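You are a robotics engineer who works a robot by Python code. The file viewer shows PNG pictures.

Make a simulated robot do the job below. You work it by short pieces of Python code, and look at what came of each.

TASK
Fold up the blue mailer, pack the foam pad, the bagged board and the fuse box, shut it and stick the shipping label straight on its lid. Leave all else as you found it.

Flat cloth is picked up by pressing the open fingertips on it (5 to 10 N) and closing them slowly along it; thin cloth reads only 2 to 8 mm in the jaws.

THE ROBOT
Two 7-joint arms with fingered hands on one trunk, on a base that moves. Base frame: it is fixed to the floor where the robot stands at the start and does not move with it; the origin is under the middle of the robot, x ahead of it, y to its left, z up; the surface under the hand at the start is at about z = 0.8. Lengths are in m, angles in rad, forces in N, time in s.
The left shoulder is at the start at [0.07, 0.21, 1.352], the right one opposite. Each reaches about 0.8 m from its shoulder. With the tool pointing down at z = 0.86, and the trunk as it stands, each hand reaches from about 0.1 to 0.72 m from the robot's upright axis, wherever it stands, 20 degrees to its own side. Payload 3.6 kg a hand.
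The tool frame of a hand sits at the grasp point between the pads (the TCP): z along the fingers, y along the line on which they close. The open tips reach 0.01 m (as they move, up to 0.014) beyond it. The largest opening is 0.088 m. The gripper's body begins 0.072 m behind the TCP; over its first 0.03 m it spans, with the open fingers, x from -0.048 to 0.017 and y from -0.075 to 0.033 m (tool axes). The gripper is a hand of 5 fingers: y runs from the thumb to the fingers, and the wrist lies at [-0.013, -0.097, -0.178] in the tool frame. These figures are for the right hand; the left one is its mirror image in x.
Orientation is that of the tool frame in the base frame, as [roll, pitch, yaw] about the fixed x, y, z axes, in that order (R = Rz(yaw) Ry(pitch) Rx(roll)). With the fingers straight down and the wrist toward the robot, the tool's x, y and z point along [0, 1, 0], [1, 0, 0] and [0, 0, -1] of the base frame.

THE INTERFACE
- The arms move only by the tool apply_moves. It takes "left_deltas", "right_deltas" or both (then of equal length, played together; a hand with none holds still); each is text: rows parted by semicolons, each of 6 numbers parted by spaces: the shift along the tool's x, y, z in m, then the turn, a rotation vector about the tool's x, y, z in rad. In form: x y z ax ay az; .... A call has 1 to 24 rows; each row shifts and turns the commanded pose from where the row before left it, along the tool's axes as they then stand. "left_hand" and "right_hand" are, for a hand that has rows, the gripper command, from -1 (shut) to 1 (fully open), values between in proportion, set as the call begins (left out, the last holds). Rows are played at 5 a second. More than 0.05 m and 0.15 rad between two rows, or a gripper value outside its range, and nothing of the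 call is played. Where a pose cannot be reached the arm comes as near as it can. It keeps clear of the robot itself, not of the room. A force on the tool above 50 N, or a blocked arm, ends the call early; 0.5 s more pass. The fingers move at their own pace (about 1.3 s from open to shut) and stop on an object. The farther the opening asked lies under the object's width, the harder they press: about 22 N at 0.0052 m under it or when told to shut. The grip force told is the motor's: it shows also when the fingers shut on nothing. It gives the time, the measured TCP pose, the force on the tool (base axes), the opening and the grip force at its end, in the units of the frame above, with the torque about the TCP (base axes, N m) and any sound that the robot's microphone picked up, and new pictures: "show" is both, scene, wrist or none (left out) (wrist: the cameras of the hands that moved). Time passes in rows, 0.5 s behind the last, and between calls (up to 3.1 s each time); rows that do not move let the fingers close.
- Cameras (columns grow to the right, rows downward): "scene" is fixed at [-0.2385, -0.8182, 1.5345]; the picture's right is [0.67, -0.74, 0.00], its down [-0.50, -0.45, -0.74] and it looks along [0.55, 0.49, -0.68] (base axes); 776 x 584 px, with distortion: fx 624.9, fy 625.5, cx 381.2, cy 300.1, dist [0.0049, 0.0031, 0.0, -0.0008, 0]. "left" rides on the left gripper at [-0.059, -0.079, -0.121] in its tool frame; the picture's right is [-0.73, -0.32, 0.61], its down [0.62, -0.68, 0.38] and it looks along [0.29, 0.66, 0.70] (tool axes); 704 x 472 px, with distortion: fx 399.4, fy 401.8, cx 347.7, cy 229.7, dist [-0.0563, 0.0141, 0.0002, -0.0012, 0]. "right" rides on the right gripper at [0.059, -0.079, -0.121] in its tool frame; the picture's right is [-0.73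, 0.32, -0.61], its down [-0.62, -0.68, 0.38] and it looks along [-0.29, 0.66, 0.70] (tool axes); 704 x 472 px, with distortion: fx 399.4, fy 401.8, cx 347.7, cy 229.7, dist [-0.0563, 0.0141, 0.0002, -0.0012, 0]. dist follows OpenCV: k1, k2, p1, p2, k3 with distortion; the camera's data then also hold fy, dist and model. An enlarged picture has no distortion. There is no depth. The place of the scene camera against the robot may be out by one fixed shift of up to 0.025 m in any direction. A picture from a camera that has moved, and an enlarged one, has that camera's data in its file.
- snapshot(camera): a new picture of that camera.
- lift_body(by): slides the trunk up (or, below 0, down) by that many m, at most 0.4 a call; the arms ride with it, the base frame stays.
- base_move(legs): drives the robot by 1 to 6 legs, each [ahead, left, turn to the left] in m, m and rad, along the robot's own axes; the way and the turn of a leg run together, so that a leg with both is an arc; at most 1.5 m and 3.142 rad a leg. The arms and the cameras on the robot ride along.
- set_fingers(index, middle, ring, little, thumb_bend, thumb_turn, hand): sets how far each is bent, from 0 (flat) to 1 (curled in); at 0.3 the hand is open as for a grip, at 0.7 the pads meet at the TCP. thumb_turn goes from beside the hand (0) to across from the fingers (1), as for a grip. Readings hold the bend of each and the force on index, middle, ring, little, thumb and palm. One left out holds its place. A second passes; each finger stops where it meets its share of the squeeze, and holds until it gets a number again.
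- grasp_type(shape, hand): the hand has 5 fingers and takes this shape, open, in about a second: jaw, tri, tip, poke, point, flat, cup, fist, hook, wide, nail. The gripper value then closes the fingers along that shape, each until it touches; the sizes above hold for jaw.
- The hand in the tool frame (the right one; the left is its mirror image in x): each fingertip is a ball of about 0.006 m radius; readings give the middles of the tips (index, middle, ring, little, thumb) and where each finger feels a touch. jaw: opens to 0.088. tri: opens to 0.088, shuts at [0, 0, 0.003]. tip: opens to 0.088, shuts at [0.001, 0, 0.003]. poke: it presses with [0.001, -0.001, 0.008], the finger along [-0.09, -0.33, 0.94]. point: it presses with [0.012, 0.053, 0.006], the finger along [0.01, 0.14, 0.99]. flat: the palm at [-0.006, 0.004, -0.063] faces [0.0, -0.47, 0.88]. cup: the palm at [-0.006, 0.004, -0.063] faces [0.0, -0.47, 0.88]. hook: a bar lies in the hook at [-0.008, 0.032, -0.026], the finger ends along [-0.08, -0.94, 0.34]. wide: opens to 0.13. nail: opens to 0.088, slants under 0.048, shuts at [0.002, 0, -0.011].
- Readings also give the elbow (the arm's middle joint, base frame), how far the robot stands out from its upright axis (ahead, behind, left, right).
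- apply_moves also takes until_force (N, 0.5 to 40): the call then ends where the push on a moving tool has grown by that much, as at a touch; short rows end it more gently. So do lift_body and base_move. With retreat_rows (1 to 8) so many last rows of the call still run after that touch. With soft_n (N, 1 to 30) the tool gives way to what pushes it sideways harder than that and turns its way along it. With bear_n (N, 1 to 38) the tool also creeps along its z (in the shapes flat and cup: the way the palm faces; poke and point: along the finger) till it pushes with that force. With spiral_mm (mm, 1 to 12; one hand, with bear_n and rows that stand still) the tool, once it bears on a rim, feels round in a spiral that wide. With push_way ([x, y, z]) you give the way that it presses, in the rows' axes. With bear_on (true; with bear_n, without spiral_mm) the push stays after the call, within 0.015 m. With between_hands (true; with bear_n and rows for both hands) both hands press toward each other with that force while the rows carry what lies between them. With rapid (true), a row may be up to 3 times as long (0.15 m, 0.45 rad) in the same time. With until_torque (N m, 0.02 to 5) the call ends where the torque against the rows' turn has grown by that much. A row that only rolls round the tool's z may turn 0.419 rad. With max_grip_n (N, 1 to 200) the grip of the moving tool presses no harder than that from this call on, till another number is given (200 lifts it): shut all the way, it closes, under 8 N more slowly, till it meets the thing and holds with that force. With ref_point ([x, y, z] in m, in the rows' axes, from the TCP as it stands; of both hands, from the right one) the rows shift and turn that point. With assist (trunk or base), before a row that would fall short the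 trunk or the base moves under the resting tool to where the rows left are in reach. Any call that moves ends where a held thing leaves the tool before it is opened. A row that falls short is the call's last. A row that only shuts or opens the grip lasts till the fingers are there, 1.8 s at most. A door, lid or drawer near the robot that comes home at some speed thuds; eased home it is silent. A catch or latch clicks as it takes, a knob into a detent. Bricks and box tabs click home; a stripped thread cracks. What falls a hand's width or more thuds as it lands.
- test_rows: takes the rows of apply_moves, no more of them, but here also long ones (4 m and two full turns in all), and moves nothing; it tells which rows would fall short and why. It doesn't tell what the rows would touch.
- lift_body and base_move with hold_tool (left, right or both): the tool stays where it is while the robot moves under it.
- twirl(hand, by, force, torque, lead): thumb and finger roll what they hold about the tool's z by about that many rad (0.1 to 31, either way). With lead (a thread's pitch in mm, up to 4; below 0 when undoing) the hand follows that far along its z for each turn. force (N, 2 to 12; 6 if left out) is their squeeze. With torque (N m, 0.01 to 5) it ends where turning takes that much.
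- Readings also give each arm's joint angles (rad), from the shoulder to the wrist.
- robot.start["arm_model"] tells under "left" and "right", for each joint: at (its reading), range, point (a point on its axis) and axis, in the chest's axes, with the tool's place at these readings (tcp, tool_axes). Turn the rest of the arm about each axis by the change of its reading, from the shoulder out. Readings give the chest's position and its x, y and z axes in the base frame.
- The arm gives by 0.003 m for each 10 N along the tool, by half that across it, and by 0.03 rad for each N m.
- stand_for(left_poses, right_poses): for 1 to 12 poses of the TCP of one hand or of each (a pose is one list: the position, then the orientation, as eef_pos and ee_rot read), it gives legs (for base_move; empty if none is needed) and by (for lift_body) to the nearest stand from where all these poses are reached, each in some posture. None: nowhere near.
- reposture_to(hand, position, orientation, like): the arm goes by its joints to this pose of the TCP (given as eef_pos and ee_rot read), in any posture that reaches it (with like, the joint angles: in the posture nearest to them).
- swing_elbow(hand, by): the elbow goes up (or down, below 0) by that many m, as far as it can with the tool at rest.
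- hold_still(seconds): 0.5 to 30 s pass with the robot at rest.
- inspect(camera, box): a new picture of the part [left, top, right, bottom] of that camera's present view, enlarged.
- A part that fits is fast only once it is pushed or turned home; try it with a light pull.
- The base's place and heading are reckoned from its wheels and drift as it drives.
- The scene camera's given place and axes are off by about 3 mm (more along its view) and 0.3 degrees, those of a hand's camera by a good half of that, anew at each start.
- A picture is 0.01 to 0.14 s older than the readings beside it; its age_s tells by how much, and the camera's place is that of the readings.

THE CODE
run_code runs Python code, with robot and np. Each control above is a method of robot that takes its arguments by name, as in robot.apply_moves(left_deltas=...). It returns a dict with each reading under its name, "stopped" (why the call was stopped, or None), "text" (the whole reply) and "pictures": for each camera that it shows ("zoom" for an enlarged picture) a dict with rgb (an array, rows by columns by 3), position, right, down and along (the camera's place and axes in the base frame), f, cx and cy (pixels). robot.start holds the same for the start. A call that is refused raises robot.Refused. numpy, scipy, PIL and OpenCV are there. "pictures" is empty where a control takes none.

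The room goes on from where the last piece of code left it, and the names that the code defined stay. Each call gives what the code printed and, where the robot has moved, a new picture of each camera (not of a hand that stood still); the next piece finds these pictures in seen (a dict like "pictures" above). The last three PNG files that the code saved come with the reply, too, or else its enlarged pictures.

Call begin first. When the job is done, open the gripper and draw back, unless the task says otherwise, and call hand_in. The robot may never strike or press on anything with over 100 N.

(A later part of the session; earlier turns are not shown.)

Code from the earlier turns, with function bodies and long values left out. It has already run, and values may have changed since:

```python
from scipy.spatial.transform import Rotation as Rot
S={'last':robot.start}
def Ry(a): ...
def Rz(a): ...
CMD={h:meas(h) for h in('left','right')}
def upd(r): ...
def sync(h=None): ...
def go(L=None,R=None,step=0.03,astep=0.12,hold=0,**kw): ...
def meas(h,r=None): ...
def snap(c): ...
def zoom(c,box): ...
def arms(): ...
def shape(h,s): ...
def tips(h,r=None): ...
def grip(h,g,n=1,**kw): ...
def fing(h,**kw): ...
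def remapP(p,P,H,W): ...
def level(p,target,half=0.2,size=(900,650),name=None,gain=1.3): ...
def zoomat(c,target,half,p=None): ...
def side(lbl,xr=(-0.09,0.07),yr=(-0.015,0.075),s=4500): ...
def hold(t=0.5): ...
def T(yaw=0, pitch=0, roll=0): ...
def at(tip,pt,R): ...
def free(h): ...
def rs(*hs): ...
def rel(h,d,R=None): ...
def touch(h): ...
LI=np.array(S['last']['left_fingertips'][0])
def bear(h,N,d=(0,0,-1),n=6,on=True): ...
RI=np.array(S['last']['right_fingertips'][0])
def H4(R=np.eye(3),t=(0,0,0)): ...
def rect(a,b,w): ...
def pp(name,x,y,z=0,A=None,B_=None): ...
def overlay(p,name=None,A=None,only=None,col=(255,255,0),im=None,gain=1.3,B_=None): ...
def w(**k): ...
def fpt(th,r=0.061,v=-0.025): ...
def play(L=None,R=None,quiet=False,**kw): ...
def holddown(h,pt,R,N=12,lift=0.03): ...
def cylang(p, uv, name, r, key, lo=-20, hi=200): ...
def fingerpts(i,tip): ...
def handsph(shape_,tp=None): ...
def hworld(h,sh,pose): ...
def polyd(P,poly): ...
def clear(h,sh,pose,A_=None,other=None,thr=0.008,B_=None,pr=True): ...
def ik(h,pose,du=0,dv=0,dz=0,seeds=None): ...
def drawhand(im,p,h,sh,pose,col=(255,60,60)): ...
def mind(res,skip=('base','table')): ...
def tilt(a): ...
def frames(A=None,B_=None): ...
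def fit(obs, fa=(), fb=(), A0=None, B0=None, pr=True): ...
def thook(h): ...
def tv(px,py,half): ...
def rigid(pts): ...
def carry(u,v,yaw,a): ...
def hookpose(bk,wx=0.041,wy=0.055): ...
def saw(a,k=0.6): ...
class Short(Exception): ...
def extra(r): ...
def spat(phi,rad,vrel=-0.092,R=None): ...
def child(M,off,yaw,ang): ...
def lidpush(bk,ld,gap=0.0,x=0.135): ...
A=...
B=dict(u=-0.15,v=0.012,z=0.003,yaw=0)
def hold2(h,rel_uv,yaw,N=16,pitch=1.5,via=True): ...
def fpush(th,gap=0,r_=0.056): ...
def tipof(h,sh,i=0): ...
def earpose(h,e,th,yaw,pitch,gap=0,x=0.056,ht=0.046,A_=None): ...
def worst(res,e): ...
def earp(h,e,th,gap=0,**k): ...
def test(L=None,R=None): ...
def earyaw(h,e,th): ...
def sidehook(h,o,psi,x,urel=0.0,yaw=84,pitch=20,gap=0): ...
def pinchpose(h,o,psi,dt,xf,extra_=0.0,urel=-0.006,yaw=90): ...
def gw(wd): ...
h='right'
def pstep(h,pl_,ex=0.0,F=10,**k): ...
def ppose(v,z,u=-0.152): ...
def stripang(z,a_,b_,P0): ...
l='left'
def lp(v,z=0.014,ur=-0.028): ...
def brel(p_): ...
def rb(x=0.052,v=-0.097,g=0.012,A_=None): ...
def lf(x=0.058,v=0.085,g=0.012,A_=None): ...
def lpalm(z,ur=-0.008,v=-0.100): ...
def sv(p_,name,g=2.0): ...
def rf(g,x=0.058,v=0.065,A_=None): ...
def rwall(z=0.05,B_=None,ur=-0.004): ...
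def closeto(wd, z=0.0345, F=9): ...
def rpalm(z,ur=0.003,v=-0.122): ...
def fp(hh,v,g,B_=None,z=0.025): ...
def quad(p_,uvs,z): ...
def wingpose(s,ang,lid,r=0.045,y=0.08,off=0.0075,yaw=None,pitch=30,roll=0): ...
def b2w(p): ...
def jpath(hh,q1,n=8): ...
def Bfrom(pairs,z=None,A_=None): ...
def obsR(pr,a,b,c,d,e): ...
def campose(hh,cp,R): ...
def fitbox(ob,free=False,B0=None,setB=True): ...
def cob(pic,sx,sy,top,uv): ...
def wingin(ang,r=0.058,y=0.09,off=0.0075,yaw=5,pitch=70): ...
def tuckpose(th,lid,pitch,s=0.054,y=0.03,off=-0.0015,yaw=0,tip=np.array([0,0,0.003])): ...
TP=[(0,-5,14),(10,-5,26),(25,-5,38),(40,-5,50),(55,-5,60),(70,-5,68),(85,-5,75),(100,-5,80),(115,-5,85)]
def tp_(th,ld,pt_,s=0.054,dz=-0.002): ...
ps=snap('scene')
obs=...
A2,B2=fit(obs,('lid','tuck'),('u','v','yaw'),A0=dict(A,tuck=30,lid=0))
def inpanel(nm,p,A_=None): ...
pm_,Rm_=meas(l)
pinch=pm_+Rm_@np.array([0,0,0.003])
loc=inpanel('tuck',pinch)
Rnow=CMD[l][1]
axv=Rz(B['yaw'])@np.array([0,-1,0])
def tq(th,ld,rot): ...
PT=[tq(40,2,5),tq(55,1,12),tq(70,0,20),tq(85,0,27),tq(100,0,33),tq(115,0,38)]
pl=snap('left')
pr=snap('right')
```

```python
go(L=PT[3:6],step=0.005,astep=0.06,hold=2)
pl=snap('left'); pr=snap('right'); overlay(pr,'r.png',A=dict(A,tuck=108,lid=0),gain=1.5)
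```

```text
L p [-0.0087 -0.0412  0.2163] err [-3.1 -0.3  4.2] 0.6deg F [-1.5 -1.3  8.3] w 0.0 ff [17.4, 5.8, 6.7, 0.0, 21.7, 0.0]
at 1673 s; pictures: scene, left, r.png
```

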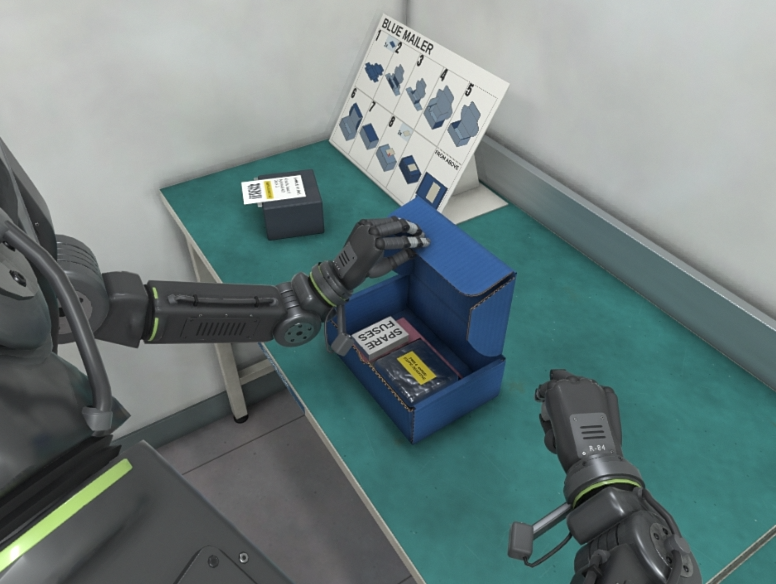

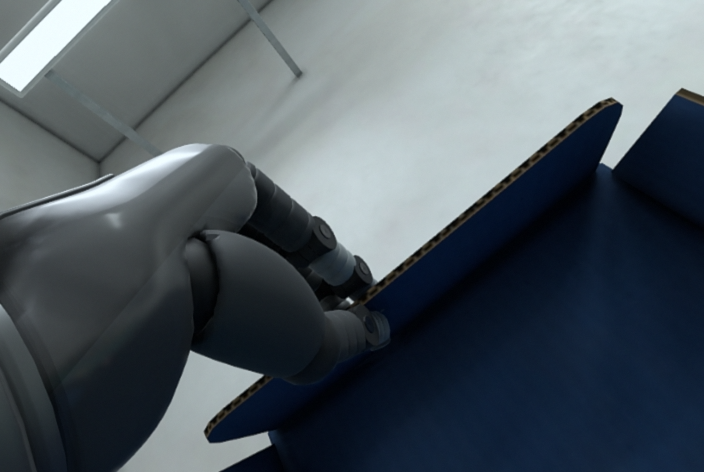

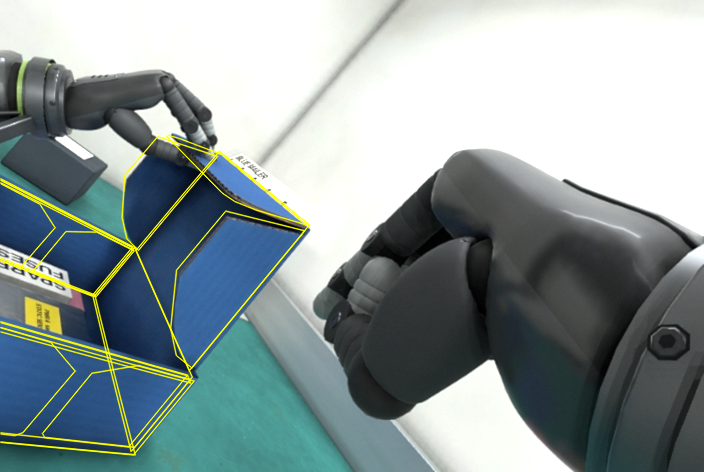

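```python
go(L=tq(123,0,45),step=0.004,astep=0.05,hold=3)
go(L=[tq(105,0,38),tq(90,0,32),tq(78,0,26)],step=0.006,astep=0.06,hold=2)
S['holding']=False
grip(l,gw(0.04),2)
q_=CMD[l]; go(L=(q_[0]-0.05*q_[1][:,2],q_[1]),step=0.012,hold=1)
pl=snap('left'); pr=snap('right'); overlay(pr,'r.png',A=dict(A,tuck=77,lid=0),gain=1.5)
```

```text
L p [-0.0054 -0.0428  0.2101] err [-2.5 -1.9  4.4] 0.7deg F [-1.1 -1.9  7.6] w 0.0 ff [16.8, 6.1, 5.7, 0.2, 21.1, 0.0]
L p [-0.0068 -0.0413  0.2438] err [-0.3 -0.3  1. ] 0.2deg F [ 0.9  0.5 -0.3] w 0.0 ff [13.7, 2.4, 4.3, 0.0, 20.5, 0.0]
L p [-0.0073 -0.0413  0.2441] err [-0.8 -0.3  1.3] 0.3deg F [-0.9  0.4  0. ] w 0.0394 ff [0.1, 0.0, 0.1, 0.0, 0.0, 0.1]
L p [-0.056  -0.0332  0.2562] err [-1.7  0.1  0.9] 0.2deg F [0.  0.  0.5] w 0.0394 ff [0.0, 0.0, 0.1, 0.0, 0.0, 0.1]
at 1680 s; pictures: scene, left, r.png
```

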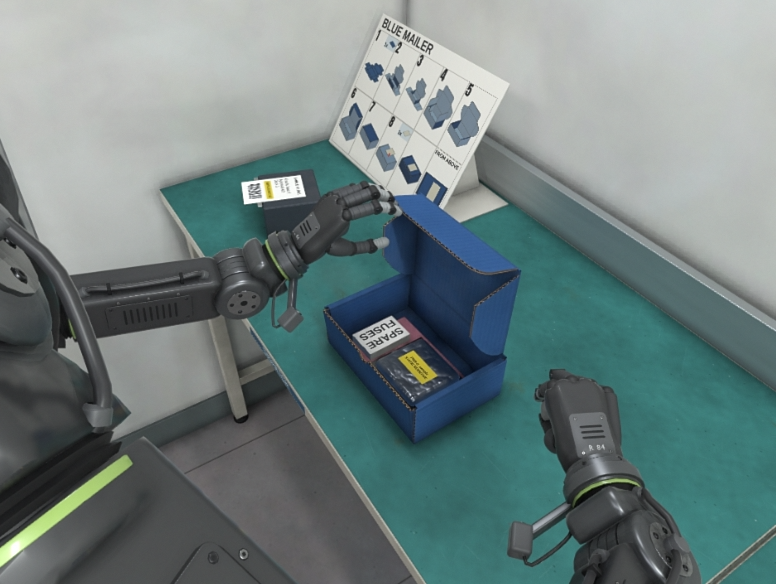

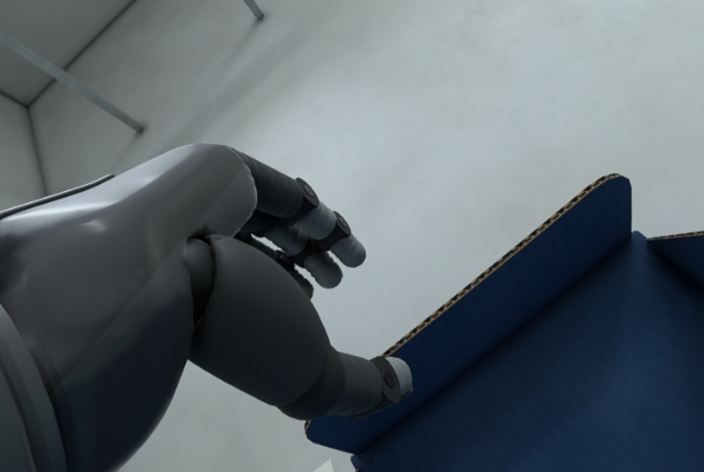

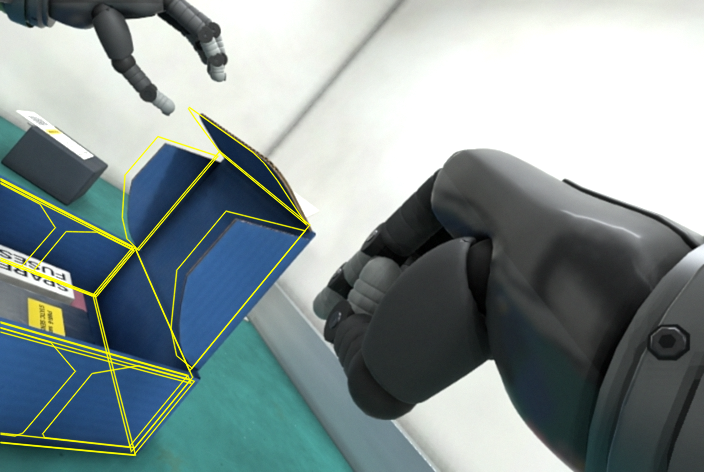

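```python
go(L=(np.array([-0.11,-0.02,0.25]),T(-8,45)),step=0.02)
shape(l,'poke')
pl=snap('left'); pr=snap('right'); sv(pl,'l.png',1.6)
zr=zoom('right',[100,90,340,400]); sv(zr,'r.png',1.6)
```

```text
L p [-0.1113 -0.02    0.2514] err [-1.3  0.   1.4] 0.2deg F [-0.2 -0.8 -0.7] w 0.0393 ff [0.0, 0.0, 0.0, 0.1, 0.0, 0.1]
at 1684 s; pictures: scene, left, l.png, r.png
```

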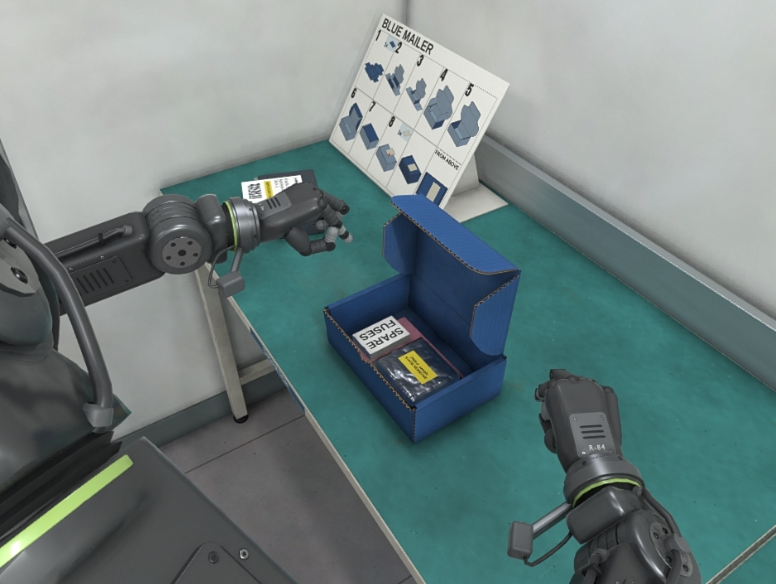

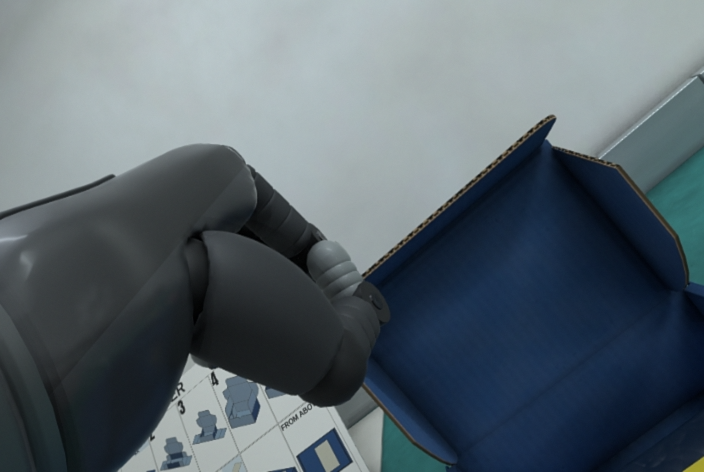

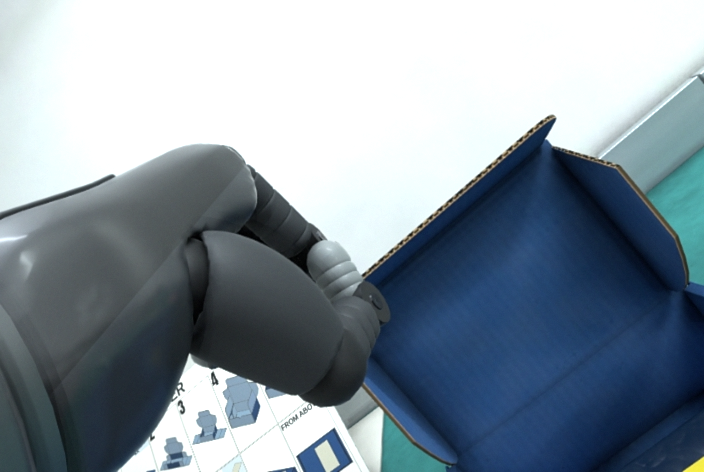

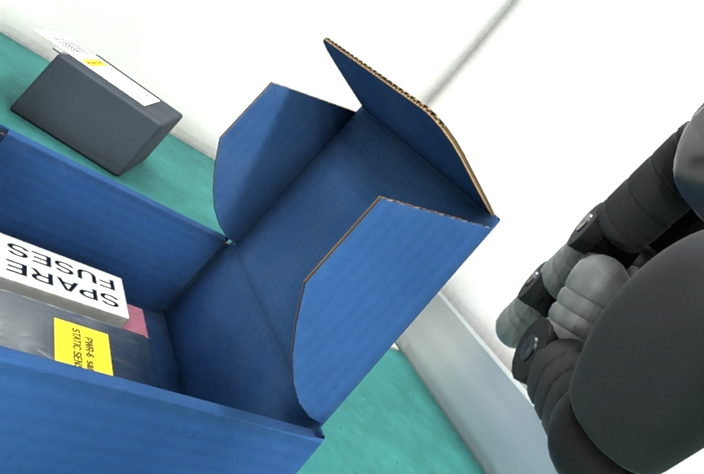

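```python
hold(1); print(S['last']['left_fingertips'], S['last']['left_bend'], S['last']['right_fingertips'])
obs=[cob(zr,1,-1,1,(324,438)),cob(zr,-1,1,1,(3,128)),cob(pr,1,-1,0,(137,453)),(zr,'lid',(0.149,-0.106,-0.002),(499,220)),(zr,'wR',(0.067,0.119),(381,197)),(zr,'wR',(0.067,0.066),(304,282)),(zr,'wL',(0.067,-0.119),(272,83)),(zr,'wL',(0.067,-0.066),(219,137)),
     (zr,'tuck',(0.068,0.085),(326,40)),(zr,'tuck',(0.068,-0.08),(432,115)),(pl,'wR',(0.067,0.119),(620,166)),(pl,'wR',(0.067,0.066),(676,236)),(pl,'tuck',(0.068,-0.08),(548,118)),
     cob(ps,-1,-1,0,(415,443)),cob(ps,-1,1,1,(324,309))]
A2,B2=fit(obs,('lid','tuck','wR','wL'),('u','v','yaw'),A0=dict(A,tuck=75,lid=-3))
A.update(A2); B.update(B2)
overlay(zr,'r.png',gain=1.5); pl=snap('left'); overlay(pl,'l.png',gain=1.5)
def tpoke(th,ld,pitch,s=0.043,y=0.0,yaw=-8,off=0.009):
    A_=dict(A,tuck=th,lid=ld); p=pp('tuck',s,y,-off,A_); R=T(B['yaw']+yaw,pitch)
    return at(LI,p,R),A_
def lpoke(ld,x=0.07,y=-0.08,yaw=80,pitch=8,off=0.009,th=100):
    A_=dict(A,tuck=th,lid=ld); p=pp('lid',x,y,-off,A_); R=T(B['yaw']+yaw,pitch)
    return at(RI,p,R),A_
for th,ld,pt_ in [(77,-3,25),(80,15,30),(86,30,38),(93,43,48),(104,54,58),(113,62,65),(110,70,68)]:
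    q_,A_=tpoke(th,ld,pt_); print(th,ld,np.round(q_[0],3),round(ik(l,q_)[0],3),end=' '); clear(l,'poke',q_,A_,thr=0.008)
for ld in (43,54,62,75,90):
    q_,A_=lpoke(ld); print(ld,np.round(q_[0],3),round(ik(h,q_)[0],3),end=' '); clear(h,'poke',q_,A_,thr=0.008,other=(l,'poke',tpoke(100,min(ld,70),55)[0]))
```

```text
[[-0.0015, -0.0003, 0.0034], [0.0073, -0.0039, -0.0388], [0.021, -0.0069, -0.0463], [0.0309, -0.0073, -0.0521], [-0.0052, -0.0018, -0.035]] [0.71, 0.93, 0.95, 0.96, 1.0, 1.0] [[0.0026, 0.0008, 0.0029], [-0.0084, -0.0038, -0.0399], [-0.0208, -0.0064, -0.047], [-0.0313, -0.0083, -0.0518], [0.0044, -0.0021, -0.0342]]
{'lid': np.float64(-2.1), 'tuck': np.float64(76.0), 'wR': np.float64(92.8), 'wL': np.float64(95.0)} {'u': np.float64(-0.0303), 'v': np.float64(-0.0689), 'yaw': np.float64(1.222)} res [-0.  7. -2.  2.  2.  4.  6.  2. -1. -3. -0. -3.  0. -2.  1.  0. -2. -3. -3. -5. -1. -2.  0. -4. -6.  7.  4.  0.  7. -2.]
77 -3 [ 0.016 -0.066  0.25 ] 0.0 left poke | tuck/index3:1
80 15 [-0.035 -0.067  0.229] 0.0 left poke | tuck/index3:0
86 30 [-0.07  -0.068  0.199] 0.0 left poke | tuck/index3:0
93 43 [-0.091 -0.068  0.164] 0.0 left poke | tuck/index3:0
104 54 [-0.099 -0.068  0.131] 0.0 left poke | tuck/index3:0
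113 62 [-0.098 -0.068  0.108] 0.0 left poke | tuck/index3:0
110 70 [-0.103 -0.068  0.088] 0.0 left poke | tuck/index3:0 F/index3:6
43 [ 0.009 -0.149  0.136] 0.0 right poke | lid/index3:0
54 [-0.001 -0.149  0.127] 0.0 right poke | lid/index3:0
62 [-0.007 -0.149  0.119] 0.0 right poke | lid/index3:0
75 [-0.014 -0.149  0.105] 0.0 right poke | lid/index3:0
90 [-0.018 -0.149  0.087] 0.0 right poke | lid/index3:0
at 1685 s; pictures: scene, r.png, l.png
```

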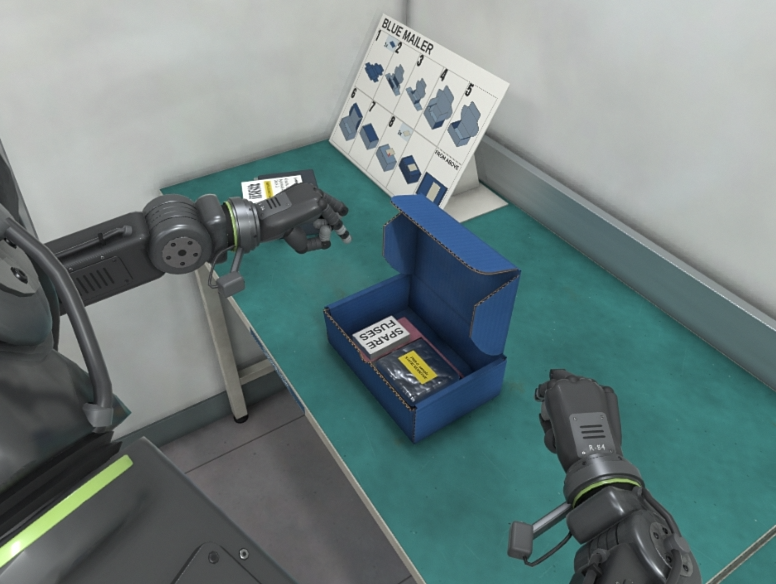

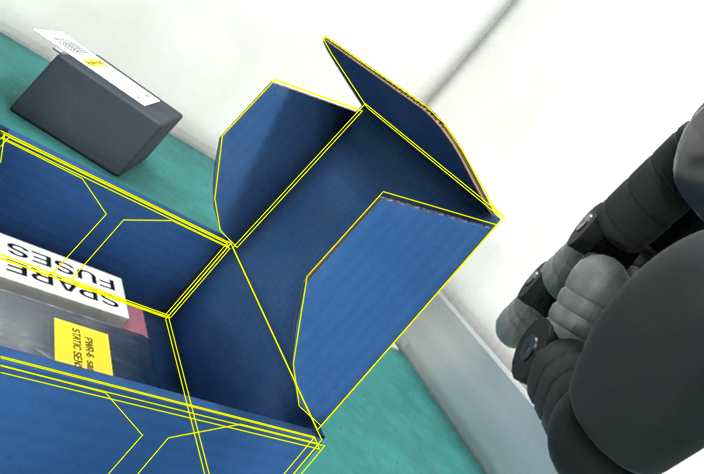

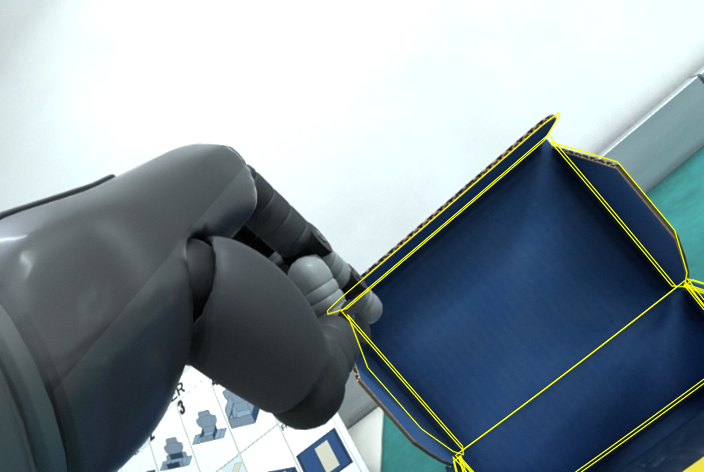

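```python
qR=(np.array([-0.09,-0.31,0.13]),T(65,40)); print(ik(h,qR)[0])
a0=tpoke(76,-2,25,off=0.035)[0]; a1=tpoke(76,-2,25,off=0.014)[0]
PL1=[tpoke(th,ld,pt_)[0] for th,ld,pt_ in [(77,-2,25),(79,7,27),(81,15,30),(84,23,34),(87,30,38),(90,37,43),(94,44,48),(99,50,54),(105,55,58),(113,62,65),(110,70,68)]]
test(L=[(np.array([-0.05,-0.05,0.29]),T(-8,32)),a0,a1]+PL1)
go(L=[(np.array([-0.05,-0.05,0.29]),T(-8,32)),a0,a1],R=qR,step=0.02)
go(L=PL1[:5],step=0.007,hold=2)
pl=snap('left'); pr=snap('right'); overlay(pr,'r.png',A=dict(A,tuck=87,lid=30),gain=1.5)
```

```text
0.0
  TEST: every row is in reach | left fingertips at the last pose, as now bent (base frame): [[0.187, -0.421, 0.888], [0.153, -0.398, 0.9], [0.151, -0.382, 0.9], [0.15, -0.37, 0.902], [0.152, -0.41, 0.9]]
Traceback (most recent call last):
  File "code263", line 5, in <module>
    go(L=[(np.array([-0.05,-0.05,0.29]),T(-8,32)),a0,a1],R=qR,step=0.02)
    ~~^^^^^^^^^^^^^^^^^^^^^^^^^^^^^^^^^^^^^^^^^^^^^^^^^^^^^^^^^^^^^^^^^^
  File "code3", line 69, in go
    m=max([nsteps(a[k],w[i],step,astep) for k,w in(('l',L),('r',R)) if w is not None])
                       ~^^^
IndexError: list index out of range
at 1685 s; pictures: scene
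```

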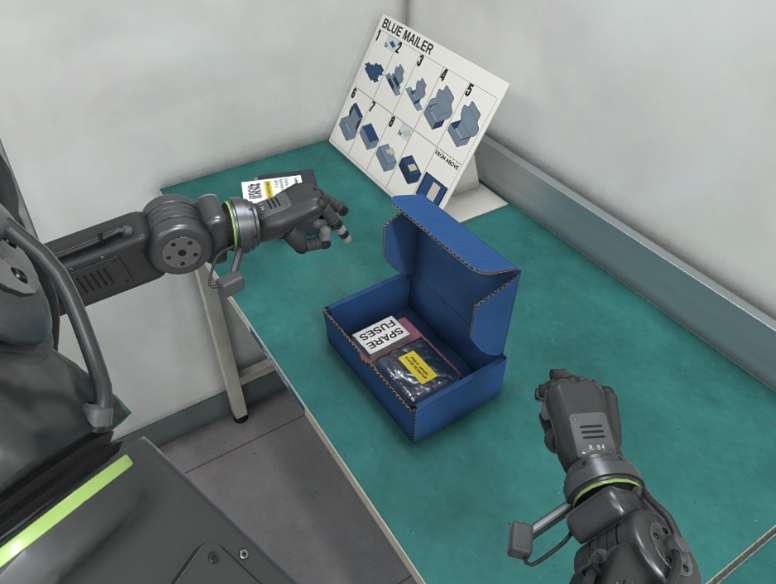

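```python
go(R=qR,step=0.025)
go(L=[(np.array([-0.05,-0.05,0.29]),T(-8,32)),a0,a1],step=0.02)
go(L=PL1[:5],step=0.007,hold=2)
pl=snap('left'); pr=snap('right'); overlay(pr,'r.png',A=dict(A,tuck=87,lid=30),gain=1.5)
```

```text
R p [-0.0888 -0.3094  0.1291] err [ 1.2  0.6 -0.9] 0.3deg F [-1.1  0.6 -0.5] w 0.0 ff [0.0, 0.0, 0.1, 0.0, 0.0, 0.0]
L p [ 0.0136 -0.0655  0.2557] err [-1.5  0.6  1. ] 0.6deg F [-0.1 -0.7 -0.1] w 0.0001 ff [0.1, 0.0, 0.0, 0.1, 0.1, 0.0]
L p [-0.0709 -0.0671  0.1987] err [-0.9  0.7  0.9] 0.2deg F [0.4 0.  0.3] w 0.0001 ff [0.0, 0.0, 0.1, 0.0, 0.1, 0.0]
at 1692 s; pictures: scene, right, left, r.png
```

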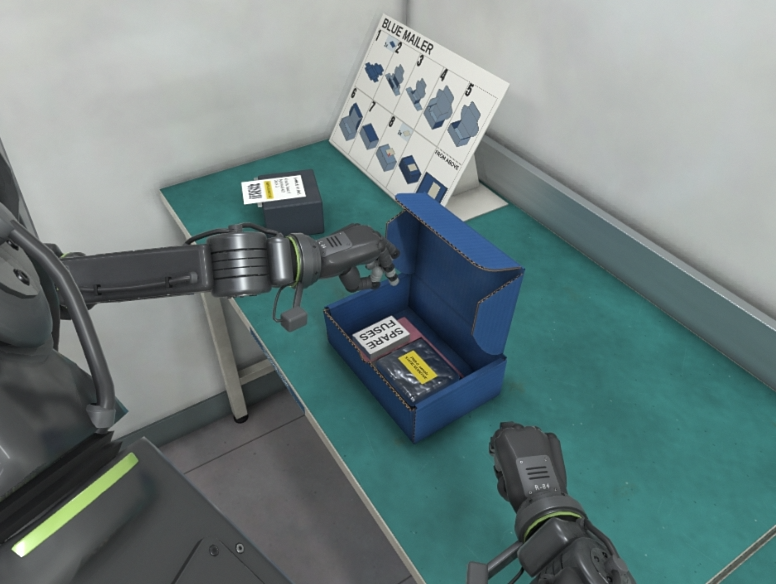

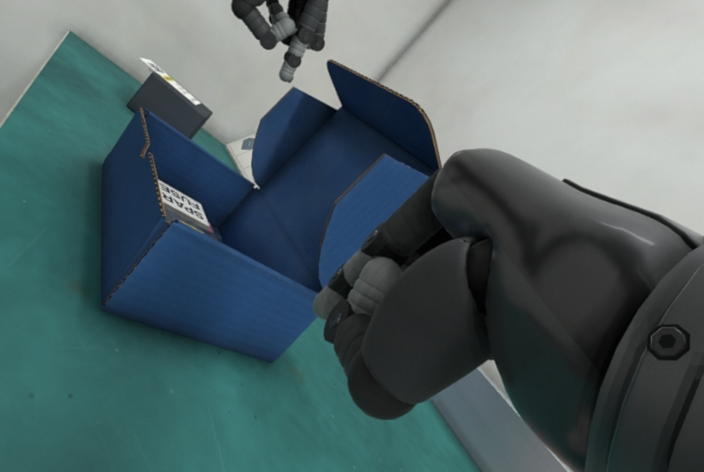

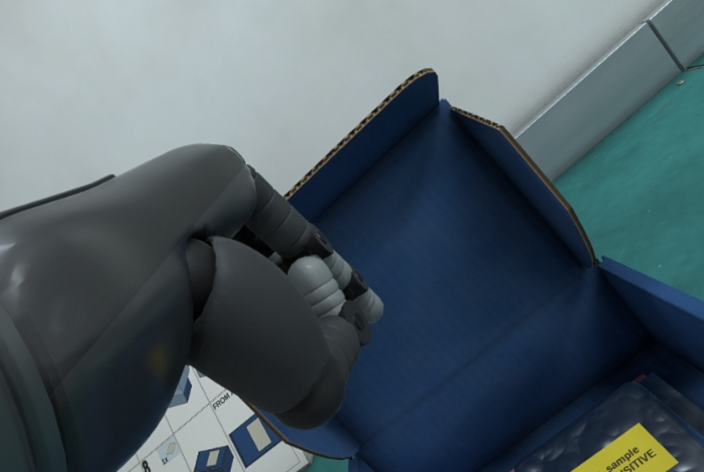

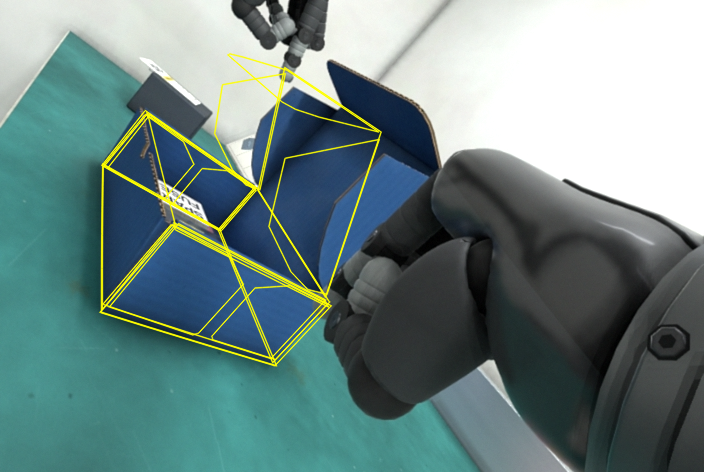

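```python
obs=[(pr,'wL',(0.067,-0.119),(293,88)),(pr,'wR',(0.067,0.119),(385,153)),(pr,'tuck',(0.068,0.085),(329,61)),(pl,'wR',(0.067,0.119),(501,127)),(pl,'tuck',(0.068,-0.08),(425,71)),(pl,'lid',(0.149,-0.104),(445,101))]
A2,_=fit(obs,('lid','tuck'),(),A0=dict(A,tuck=75,lid=-3)); A.update(A2)
go(L=[(np.array([-0.08,-0.066,0.25]),T(-7,35)),(np.array([-0.04,-0.066,0.285]),T(-7,30)),tpoke(A['tuck'],A['lid'],25,off=0.03,s=0.04)[0],tpoke(A['tuck'],A['lid'],25,off=0.016,s=0.04)[0]],step=0.02)
go(L=tpoke(90,A['lid']+2,25,s=0.04)[0],step=0.003,hold=2)
pl=snap('left'); pr=snap('right'); overlay(pr,'r.png',A=dict(A,tuck=90,lid=A['lid']+2),gain=1.5)
print(inpanel('tuck',tips(l)[0],dict(A,tuck=90,lid=A['lid']+2)))
```

```text
{'lid': np.float64(-4.4), 'tuck': np.float64(76.2)} {} res [  2.  -3.   0.  -2.  -0.  -3.   3.   1. -13.  13.   4.  -3.]
L p [ 0.0243 -0.0655  0.2582] err [-1.6  0.3  1.5] 0.1deg F [-0.1 -0.2  0.9] w 0.0001 ff [0.0, 0.0, 0.0, 0.1, 0.0, 0.0]
L p [ 0.0126 -0.0655  0.2417] err [-1.8  0.5  1.7] 0.1deg F [-0.2 -0.6  1.5] w 0.0001 ff [1.4, 0.1, 0.1, 0.0, 0.0, 0.1]
[ 0.0396  0.0008 -0.0111]
at 1697 s; pictures: scene, left, r.png
```

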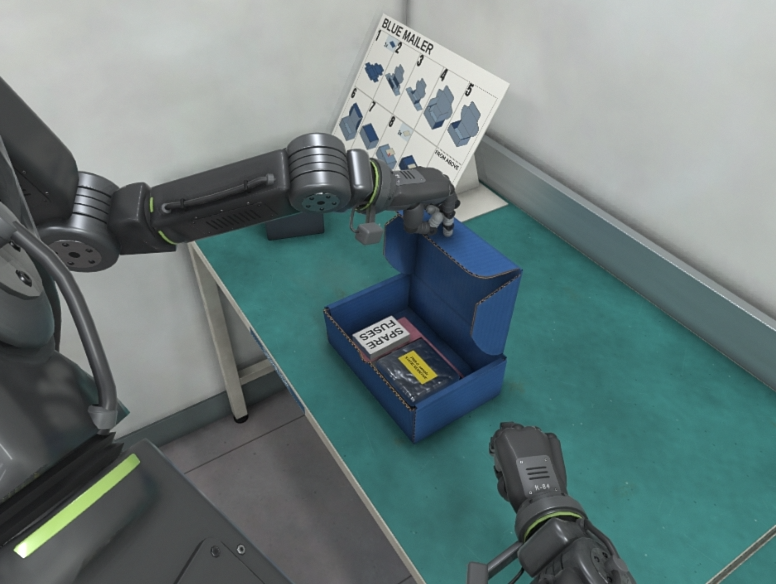

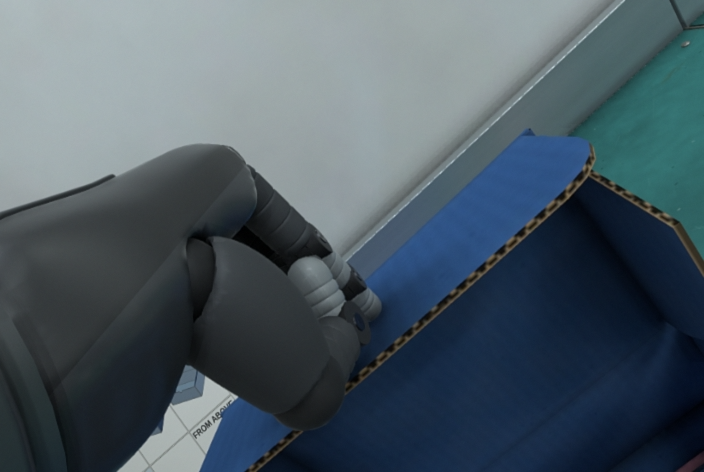

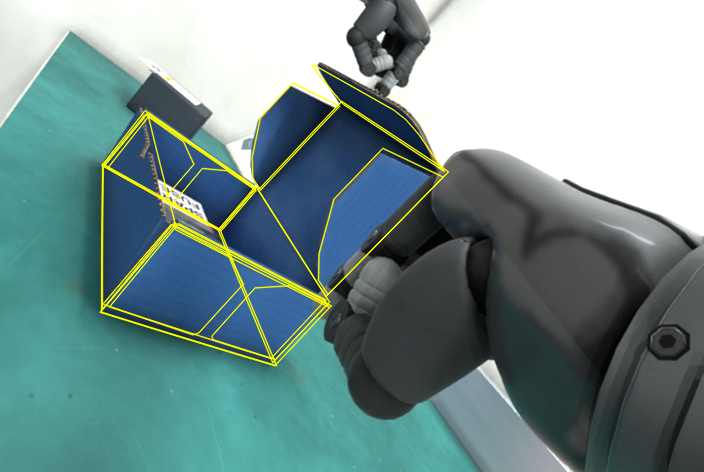

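```python
for th,ld,pt_ in [(98,-1,25),(100,7,27),(101,15,30),(102,23,34),(103,30,38)]:
    go(L=tpoke(th,ld,pt_,s=0.04)[0],step=0.005)
    if S['last']['left_finger forces'][0]<0.8: print('lost'); break
pl=snap('left'); pr=snap('right'); overlay(pr,'r.png',A=dict(A,tuck=96,lid=30),gain=1.5)
```

```text
L p [ 0.0078 -0.0647  0.2341] err [-2.   1.5  0.6] 0.2deg F [-0.9 -0.   2.9] w 0.0001 ff [2.4, 0.1, 0.0, 0.0, 0.1, 0.0]
L p [-0.0115 -0.0661  0.2271] err [-0.3  0.5  1.8] 0.2deg F [ 0.7 -0.7  2.8] w 0.0001 ff [2.4, 0.1, 0.1, 0.0, 0.0, 0.1]
L p [-0.0334 -0.067   0.2169] err [-2.6 -0.   1.9] 0.1deg F [-0.  -1.4  2.3] w 0.0001 ff [2.5, 0.1, 0.1, 0.0, 0.0, 0.0]
L p [-0.0496 -0.0662  0.2033] err [-0.9  1.2  1.2] 0.1deg F [-0.1 -0.5  2.8] w 0.0001 ff [2.1, 0.0, 0.0, 0.1, 0.0, 0.0]
L p [-0.0647 -0.067   0.1893] err [-2.1  0.6  0.5] 0.2deg F [ 0.2 -0.1 -0.4] w 0.0001 ff [0.0, 0.1, 0.0, 0.1, 0.1, 0.0]
lost
at 1704 s; pictures: scene, left, r.png
```

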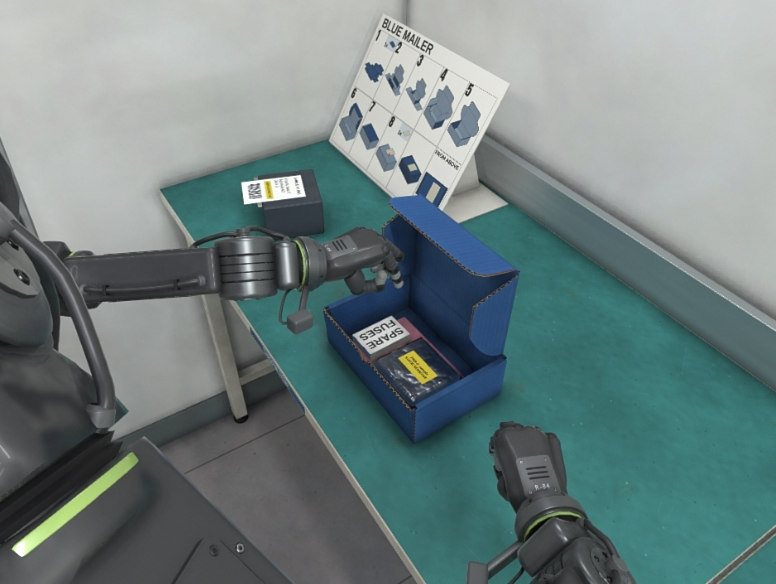

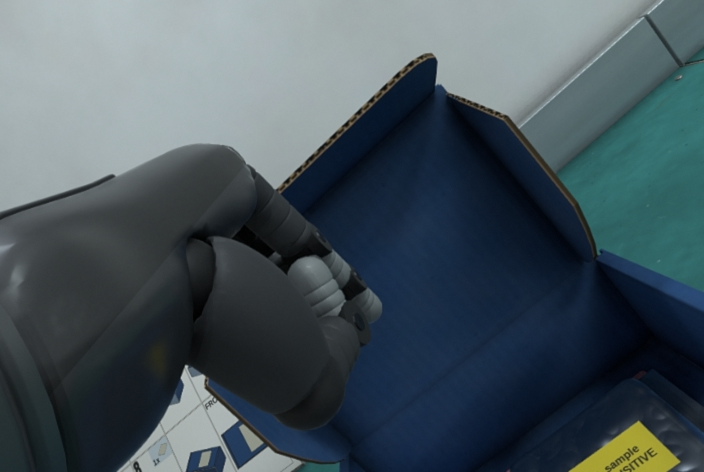

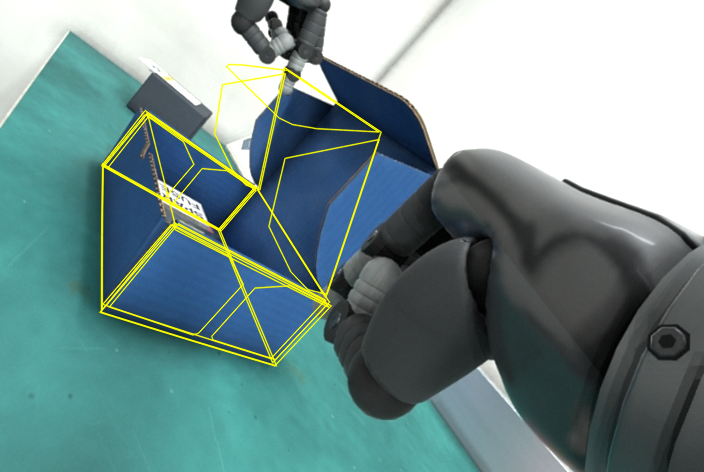

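```python
obs=[(pr,'wR',(0.067,0.119),(380,151)),(pl,'wR',(0.067,0.119),(507,118)),(pl,'lid',(0.149,-0.104),(443,86)),(pl,'tuck',(0.068,-0.085),(425,55)),(pr,'tuck',(0.068,0.085),(324,58))]
A2,_=fit(obs,('lid','tuck'),(),A0=dict(A,tuck=75,lid=-3)); A.update(A2)
for yw,pt_ in ((80,10),(80,25),(70,20),(85,15)):
    print('--',yw,pt_)
    for ld in (0,12,30,45,62):
        q_,A_=lpoke(ld,x=0.10,y=-0.085,yaw=yw,pitch=pt_); print(ld,np.round(q_[0],3),round(ik(h,q_)[0],3),round(ik(h,q_,du=0.04)[0],3),end=' '); clear(h,'poke',q_,A_,thr=0.006,other=(l,'poke',tpoke(100,ld,25+0.6*ld)[0]))
```

```text
{'lid': np.float64(-1.4), 'tuck': np.float64(77.1)} {} res [-2. -2. -1. -2.  0. -4. -7.  6. -3. -3.]
-- 80 10
0 [ 0.059 -0.153  0.18 ] 0.0 0.0 right poke | wR/thumb2:-8 lid/thumb2:-8 lid/thumb3:-8 lid/index1:-4 lid/index2:-3 tuck/index1:-3 wR/thumb3:-2 lid/index3:-1
12 [ 0.038 -0.153  0.179] 0.0 0.0 right poke | lid/thumb2:-6 lid/thumb3:-5 wR/thumb2:-4 wR/thumb3:-1 lid/index3:0 lid/index2:2 lid/index1:5
30 [ 0.008 -0.154  0.17 ] 0.0 0.0 right poke | lid/index3:0 lid/thumb2:2 lid/thumb3:3 wR/thumb2:5 wR/thumb3:6
45 [-0.014 -0.154  0.156] 0.0 0.0 right poke | lid/index3:0
62 [-0.033 -0.155  0.133] 0.0 0.0 right poke | lid/index3:0
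-- 80 25
0 [ 0.059 -0.153  0.179] 0.001 0.0 right poke | wR/thumb2:-8 wR/thumb3:-8 lid/thumb2:-7 lid/thumb3:-7 lid/index1:-6 tuck/index1:-5 lid/index2:-4 lid/index3:-1 lid/middle3:6
12 [ 0.038 -0.154  0.179] 0.0 0.0 right poke | lid/thumb2:-8 lid/thumb3:-7 wR/thumb2:-6 wR/thumb3:-6 lid/index3:0 lid/index2:1 lid/index1:3 tuck/index1:6
30 [ 0.008 -0.154  0.17 ] 0.0 0.0 right poke | lid/thumb2:-1 lid/thumb3:0 lid/index3:0 wR/thumb2:1 wR/thumb3:1 lid/index2:6
45 [-0.014 -0.155  0.155] 0.0 0.0 right poke | lid/index3:0 lid/thumb2:5 lid/thumb3:6
62 [-0.033 -0.155  0.133] 0.0 0.0 right poke | lid/index3:0
-- 70 20
0 [ 0.059 -0.154  0.18 ] 0.0 0.0 right poke | wR/thumb2:-8 lid/thumb3:-6 lid/index1:-5 lid/thumb2:-5 wR/thumb3:-4 lid/index2:-4 tuck/index1:-4 lid/index3:-1 lid/middle3:3 wR/middle3:4
12 [ 0.038 -0.154  0.179] 0.0 0.0 right poke | wR/thumb2:-8 lid/thumb2:-8 lid/thumb3:-8 wR/thumb3:-4 lid/index3:0 lid/index2:2 lid/index1:4
30 [ 0.008 -0.155  0.17 ] 0.0 0.0 right poke | lid/thumb2:-2 lid/thumb3:-1 wR/thumb2:0 lid/index3:0 wR/thumb3:1 lid/index2:6
45 [-0.014 -0.155  0.156] 0.0 0.0 right poke | lid/index3:0 lid/thumb2:5 lid/thumb3:5
62 [-0.033 -0.156  0.133] 0.0 0.0 right poke | lid/index3:0
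-- 85 15
0 [ 0.059 -0.153  0.18 ] 0.015 0.0 right poke | lid/thumb2:-8 wR/thumb2:-8 lid/thumb3:-8 lid/index1:-5 wR/thumb3:-5 tuck/index1:-4 lid/index2:-4 lid/index3:-1
12 [ 0.038 -0.153  0.179] 0.0 0.0 right poke | lid/thumb2:-5 lid/thumb3:-4 wR/thumb2:-3 wR/thumb3:-2 lid/index3:0 lid/index2:2 lid/index1:4
30 [ 0.008 -0.154  0.17 ] 0.0 0.0 right poke | lid/index3:0 lid/thumb2:3 lid/thumb3:3 wR/thumb2:4 wR/thumb3:5 lid/index2:6
45 [-0.014 -0.154  0.156] 0.0 0.0 right poke | lid/index3:0
62 [-0.033 -0.155  0.133] 0.0 0.0 right poke | lid/index3:0
at 1704 s; pictures: none, as the robot has not moved
```

```python
def lpoke(ld,x=0.10,y=-0.085,yaw=80,pitch=10,off=0.009,th=100,roll=0):
    A_=dict(A,tuck=th,lid=ld); p=pp('lid',x,y,-off,A_); R=Rz(B['yaw'])@Ry(roll)@T(yaw,pitch)
    return at(RI,p,R),A_
for yw,pt_,ro in ((75,15,15),(75,15,25),(65,15,20)):
    print('--',yw,pt_,ro)
    for ld,off in ((12,0.02),(12,0.009),(20,0.009),(30,0.009)):
        q_,A_=lpoke(ld,yaw=yw,pitch=pt_,roll=ro,off=off); print(ld,np.round(q_[0],3),round(ik(h,q_)[0],3),round(ik(h,q_,du=0.04)[0],3),end=' '); clear(h,'poke',q_,A_,thr=0.006)
```

```text
-- 75 15 15
12 [ 0.049 -0.153  0.181] 0.03 0.0 right poke | 
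12 [ 0.039 -0.154  0.178] 0.0 0.0 right poke | lid/thumb2:-1 lid/thumb3:0 lid/index3:0 wR/thumb2:1 wR/thumb3:2 lid/index2:6
20 [ 0.025 -0.154  0.176] 0.0 0.0 right poke | lid/index3:0 lid/thumb2:3 lid/thumb3:3 wR/thumb2:5 wR/thumb3:5
30 [ 0.008 -0.154  0.169] 0.0 0.0 right poke | lid/index3:0
-- 75 15 25
12 [ 0.049 -0.153  0.18 ] 0.145 0.0 right poke | 
12 [ 0.039 -0.154  0.178] 0.104 0.0 right poke | lid/index3:0 lid/thumb2:4 lid/thumb3:4 wR/thumb2:6
20 [ 0.025 -0.154  0.175] 0.054 0.0 right poke | lid/index3:0
30 [ 0.009 -0.154  0.169] 0.002 0.0 right poke | lid/index3:0
-- 65 15 20
12 [ 0.049 -0.154  0.18 ] 0.0 0.0 right poke | 
12 [ 0.038 -0.154  0.178] 0.0 0.0 right poke | lid/thumb2:-1 lid/index3:0 lid/thumb3:0 wR/thumb2:1 wR/thumb3:3
20 [ 0.025 -0.154  0.175] 0.0 0.0 right poke | lid/index3:0 lid/thumb2:3 lid/thumb3:4 wR/thumb2:5
30 [ 0.008 -0.155  0.169] 0.0 0.0 right poke | lid/index3:0
at 1704 s; pictures: none, as the robot has not moved
```

```python
go(L=[(np.array([-0.12,-0.066,0.23]),T(-7,35)),(np.array([-0.10,-0.066,0.285]),T(-7,32))],step=0.02)
r=robot.base_move(legs=[[0.04,0,0]]); upd(r); extra(r); sync(); arms()
SEQ=[(98,14,30,20),(98,22,33,18),(98,30,38,15),(100,38,43,12),(103,45,49,8),(108,51,54,5),(114,56,58,3),(118,60,62,0),(119,64,65,0),(117,70,68,0)]
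def two(i):
    th,ld,pt_,ro=SEQ[i]
    return tpoke(th,ld,pt_,s=0.04)[0], lpoke(ld,yaw=75,pitch=15,roll=ro)[0]
PP2=[two(i) for i in range(len(SEQ))]
test(L=[tpoke(77,-1,25,s=0.033,off=0.03)[0]]+[p_[0] for p_ in PP2],R=[lpoke(14,yaw=75,pitch=15,roll=20,off=0.04,y=-0.14)[0]]+[p_[1] for p_ in PP2])
```

```text
L p [-0.1036 -0.0665  0.2856] err [-3.6 -0.5  0.6] 0.2deg F [-0.  -0.7 -0.6] w 0.0001 ff [0.1, 0.0, 0.0, 0.0, 0.1, 0.0]
left q [-0.101, 0.332, -0.579, 2.306, -0.443, -1.012, 0.656] elbowW [-0.4456  0.146   0.2851]
right q [0.386, 0.829, -1.03, 1.311, -0.293, 0.707, 0.946] elbowW [-0.3376 -0.5672  0.3764]
chestW [-0.5104 -0.15    0.58  ] base [-0.2271, -0.3861, -0.265]
  TEST: every row is in reach | left fingertips at the last pose, as now bent (base frame): [[0.192, -0.421, 0.889], [0.158, -0.397, 0.901], [0.157, -0.382, 0.901], [0.155, -0.37, 0.903], [0.158, -0.41, 0.901]] | right fingertips at the last pose, as now bent (base frame): [[0.223, -0.517, 0.917], [0.224, -0.535, 0.958], [0.233, -0.545, 0.963], [0.241, -0.553, 0.968], [0.214, -0.527, 0.952]]
at 1708 s; pictures: scene, right, left
```

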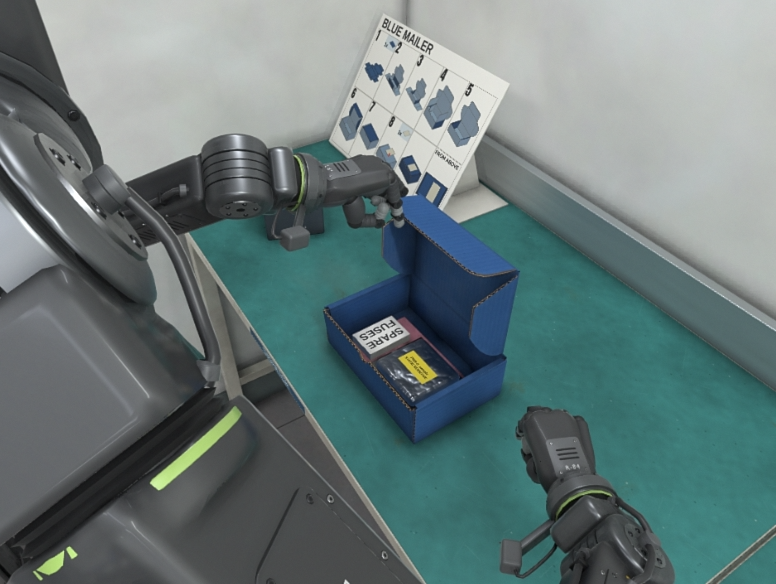

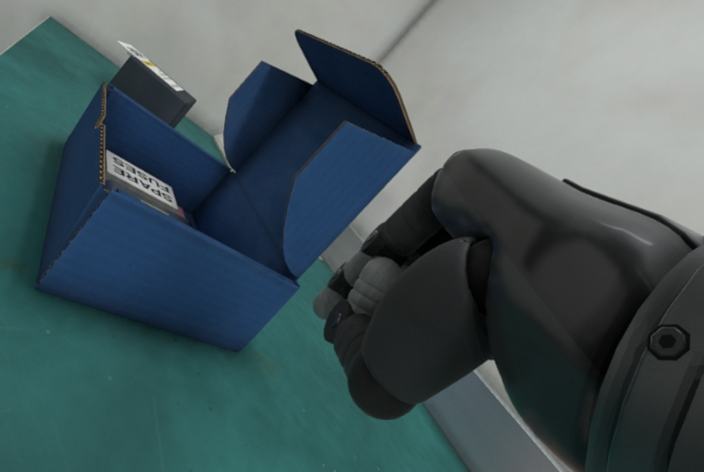

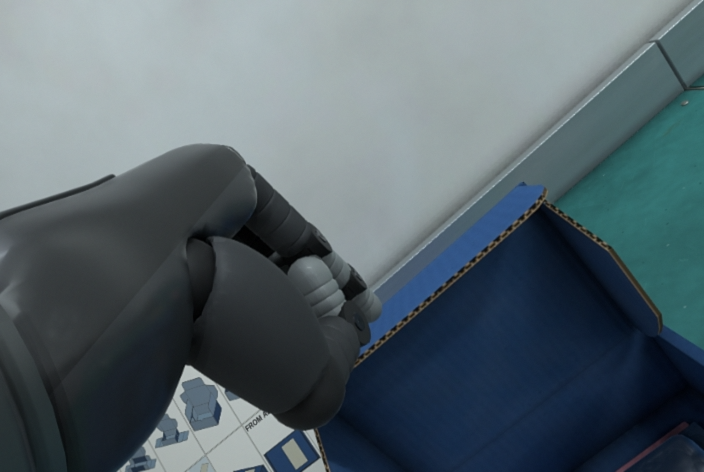

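```python
pl=snap('left'); pr=snap('right')
obs=[cob(pr,-1,-1,0,(37,286)),cob(pr,1,-1,0,(237,351)),cob(pr,1,-1,1,(299,284)),cob(pr,-1,-1,1,(108,191)),cob(pr,-1,1,1,(106,84)),(pr,'lid',(0.149,-0.106,-0.002),(420,146)),(pr,'wR',(0.067,0.119),(344,121)),(pr,'wL',(0.067,-0.119),(262,62)),(pr,'tuck',(0.068,0.085),(297,31)),
     (pl,'lid',(0.150,-0.104,-0.002),(524,183)),(pl,'wR',(0.067,0.119),(608,248)),(pl,'wR',(0.067,0.066),(648,300))]
A2,B2=fit(obs,('lid','tuck'),('u','v','yaw')); A.update(A2); B.update(B2)
go(L=[tpoke(A['tuck'],A['lid'],25,off=0.035,s=0.033)[0],tpoke(A['tuck'],A['lid'],25,off=0.015,s=0.033)[0]],R=[(np.array([0.03,-0.27,0.18]),T(70,25)),lpoke(10,yaw=75,pitch=15,roll=20,off=0.04,y=-0.15)[0]],step=0.02)
go(L=[tpoke(100,0,25,s=0.033)[0],tpoke(102,7,27,s=0.034)[0],tpoke(101,14,30,s=0.036)[0]],step=0.005,hold=1)
pl=snap('left'); pr=snap('right'); overlay(pr,'r.png',A=dict(A,tuck=95,lid=14),gain=1.5); overlay(pl,'l.png',A=dict(A,tuck=95,lid=14),gain=1.5)
```

```text
{'lid': np.float64(-2.5), 'tuck': np.float64(81.3)} {'u': np.float64(-0.0335), 'v': np.float64(-0.0659), 'yaw': np.float64(1.7505)} res [-2.  2.  3.  1.  1.  2.  4. -2.  3. -1.  7.  1.  6. -6.  3. -5. -1. -2. -4. -2. -4. -1.  7. 13.]
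L p [ 0.022  -0.0605  0.2496] err [ 0.6  1.8 -0.9] 0.3deg F [-0.9  0.5  0. ] w 0.0001 ff [0.0, 0.0, 0.1, 0.0, 0.1, 0.0]
R p [ 0.0739 -0.2145  0.1832] err [ 1.8 -0.6 -0.7] 0.3deg F [-0.3 -0.7  0.4] w 0.0 ff [0.0, 0.2, 0.1, 0.0, 0.0, 0.1]
L p [-0.0271 -0.0626  0.2179] err [ 0.9  1.2 -0.1] 0.4deg F [-0.1 -0.5  3.5] w 0.0001 ff [2.5, 0.0, 0.1, 0.0, 0.0, 0.0]
at 1714 s; pictures: scene, right, left, r.png, l.png
```

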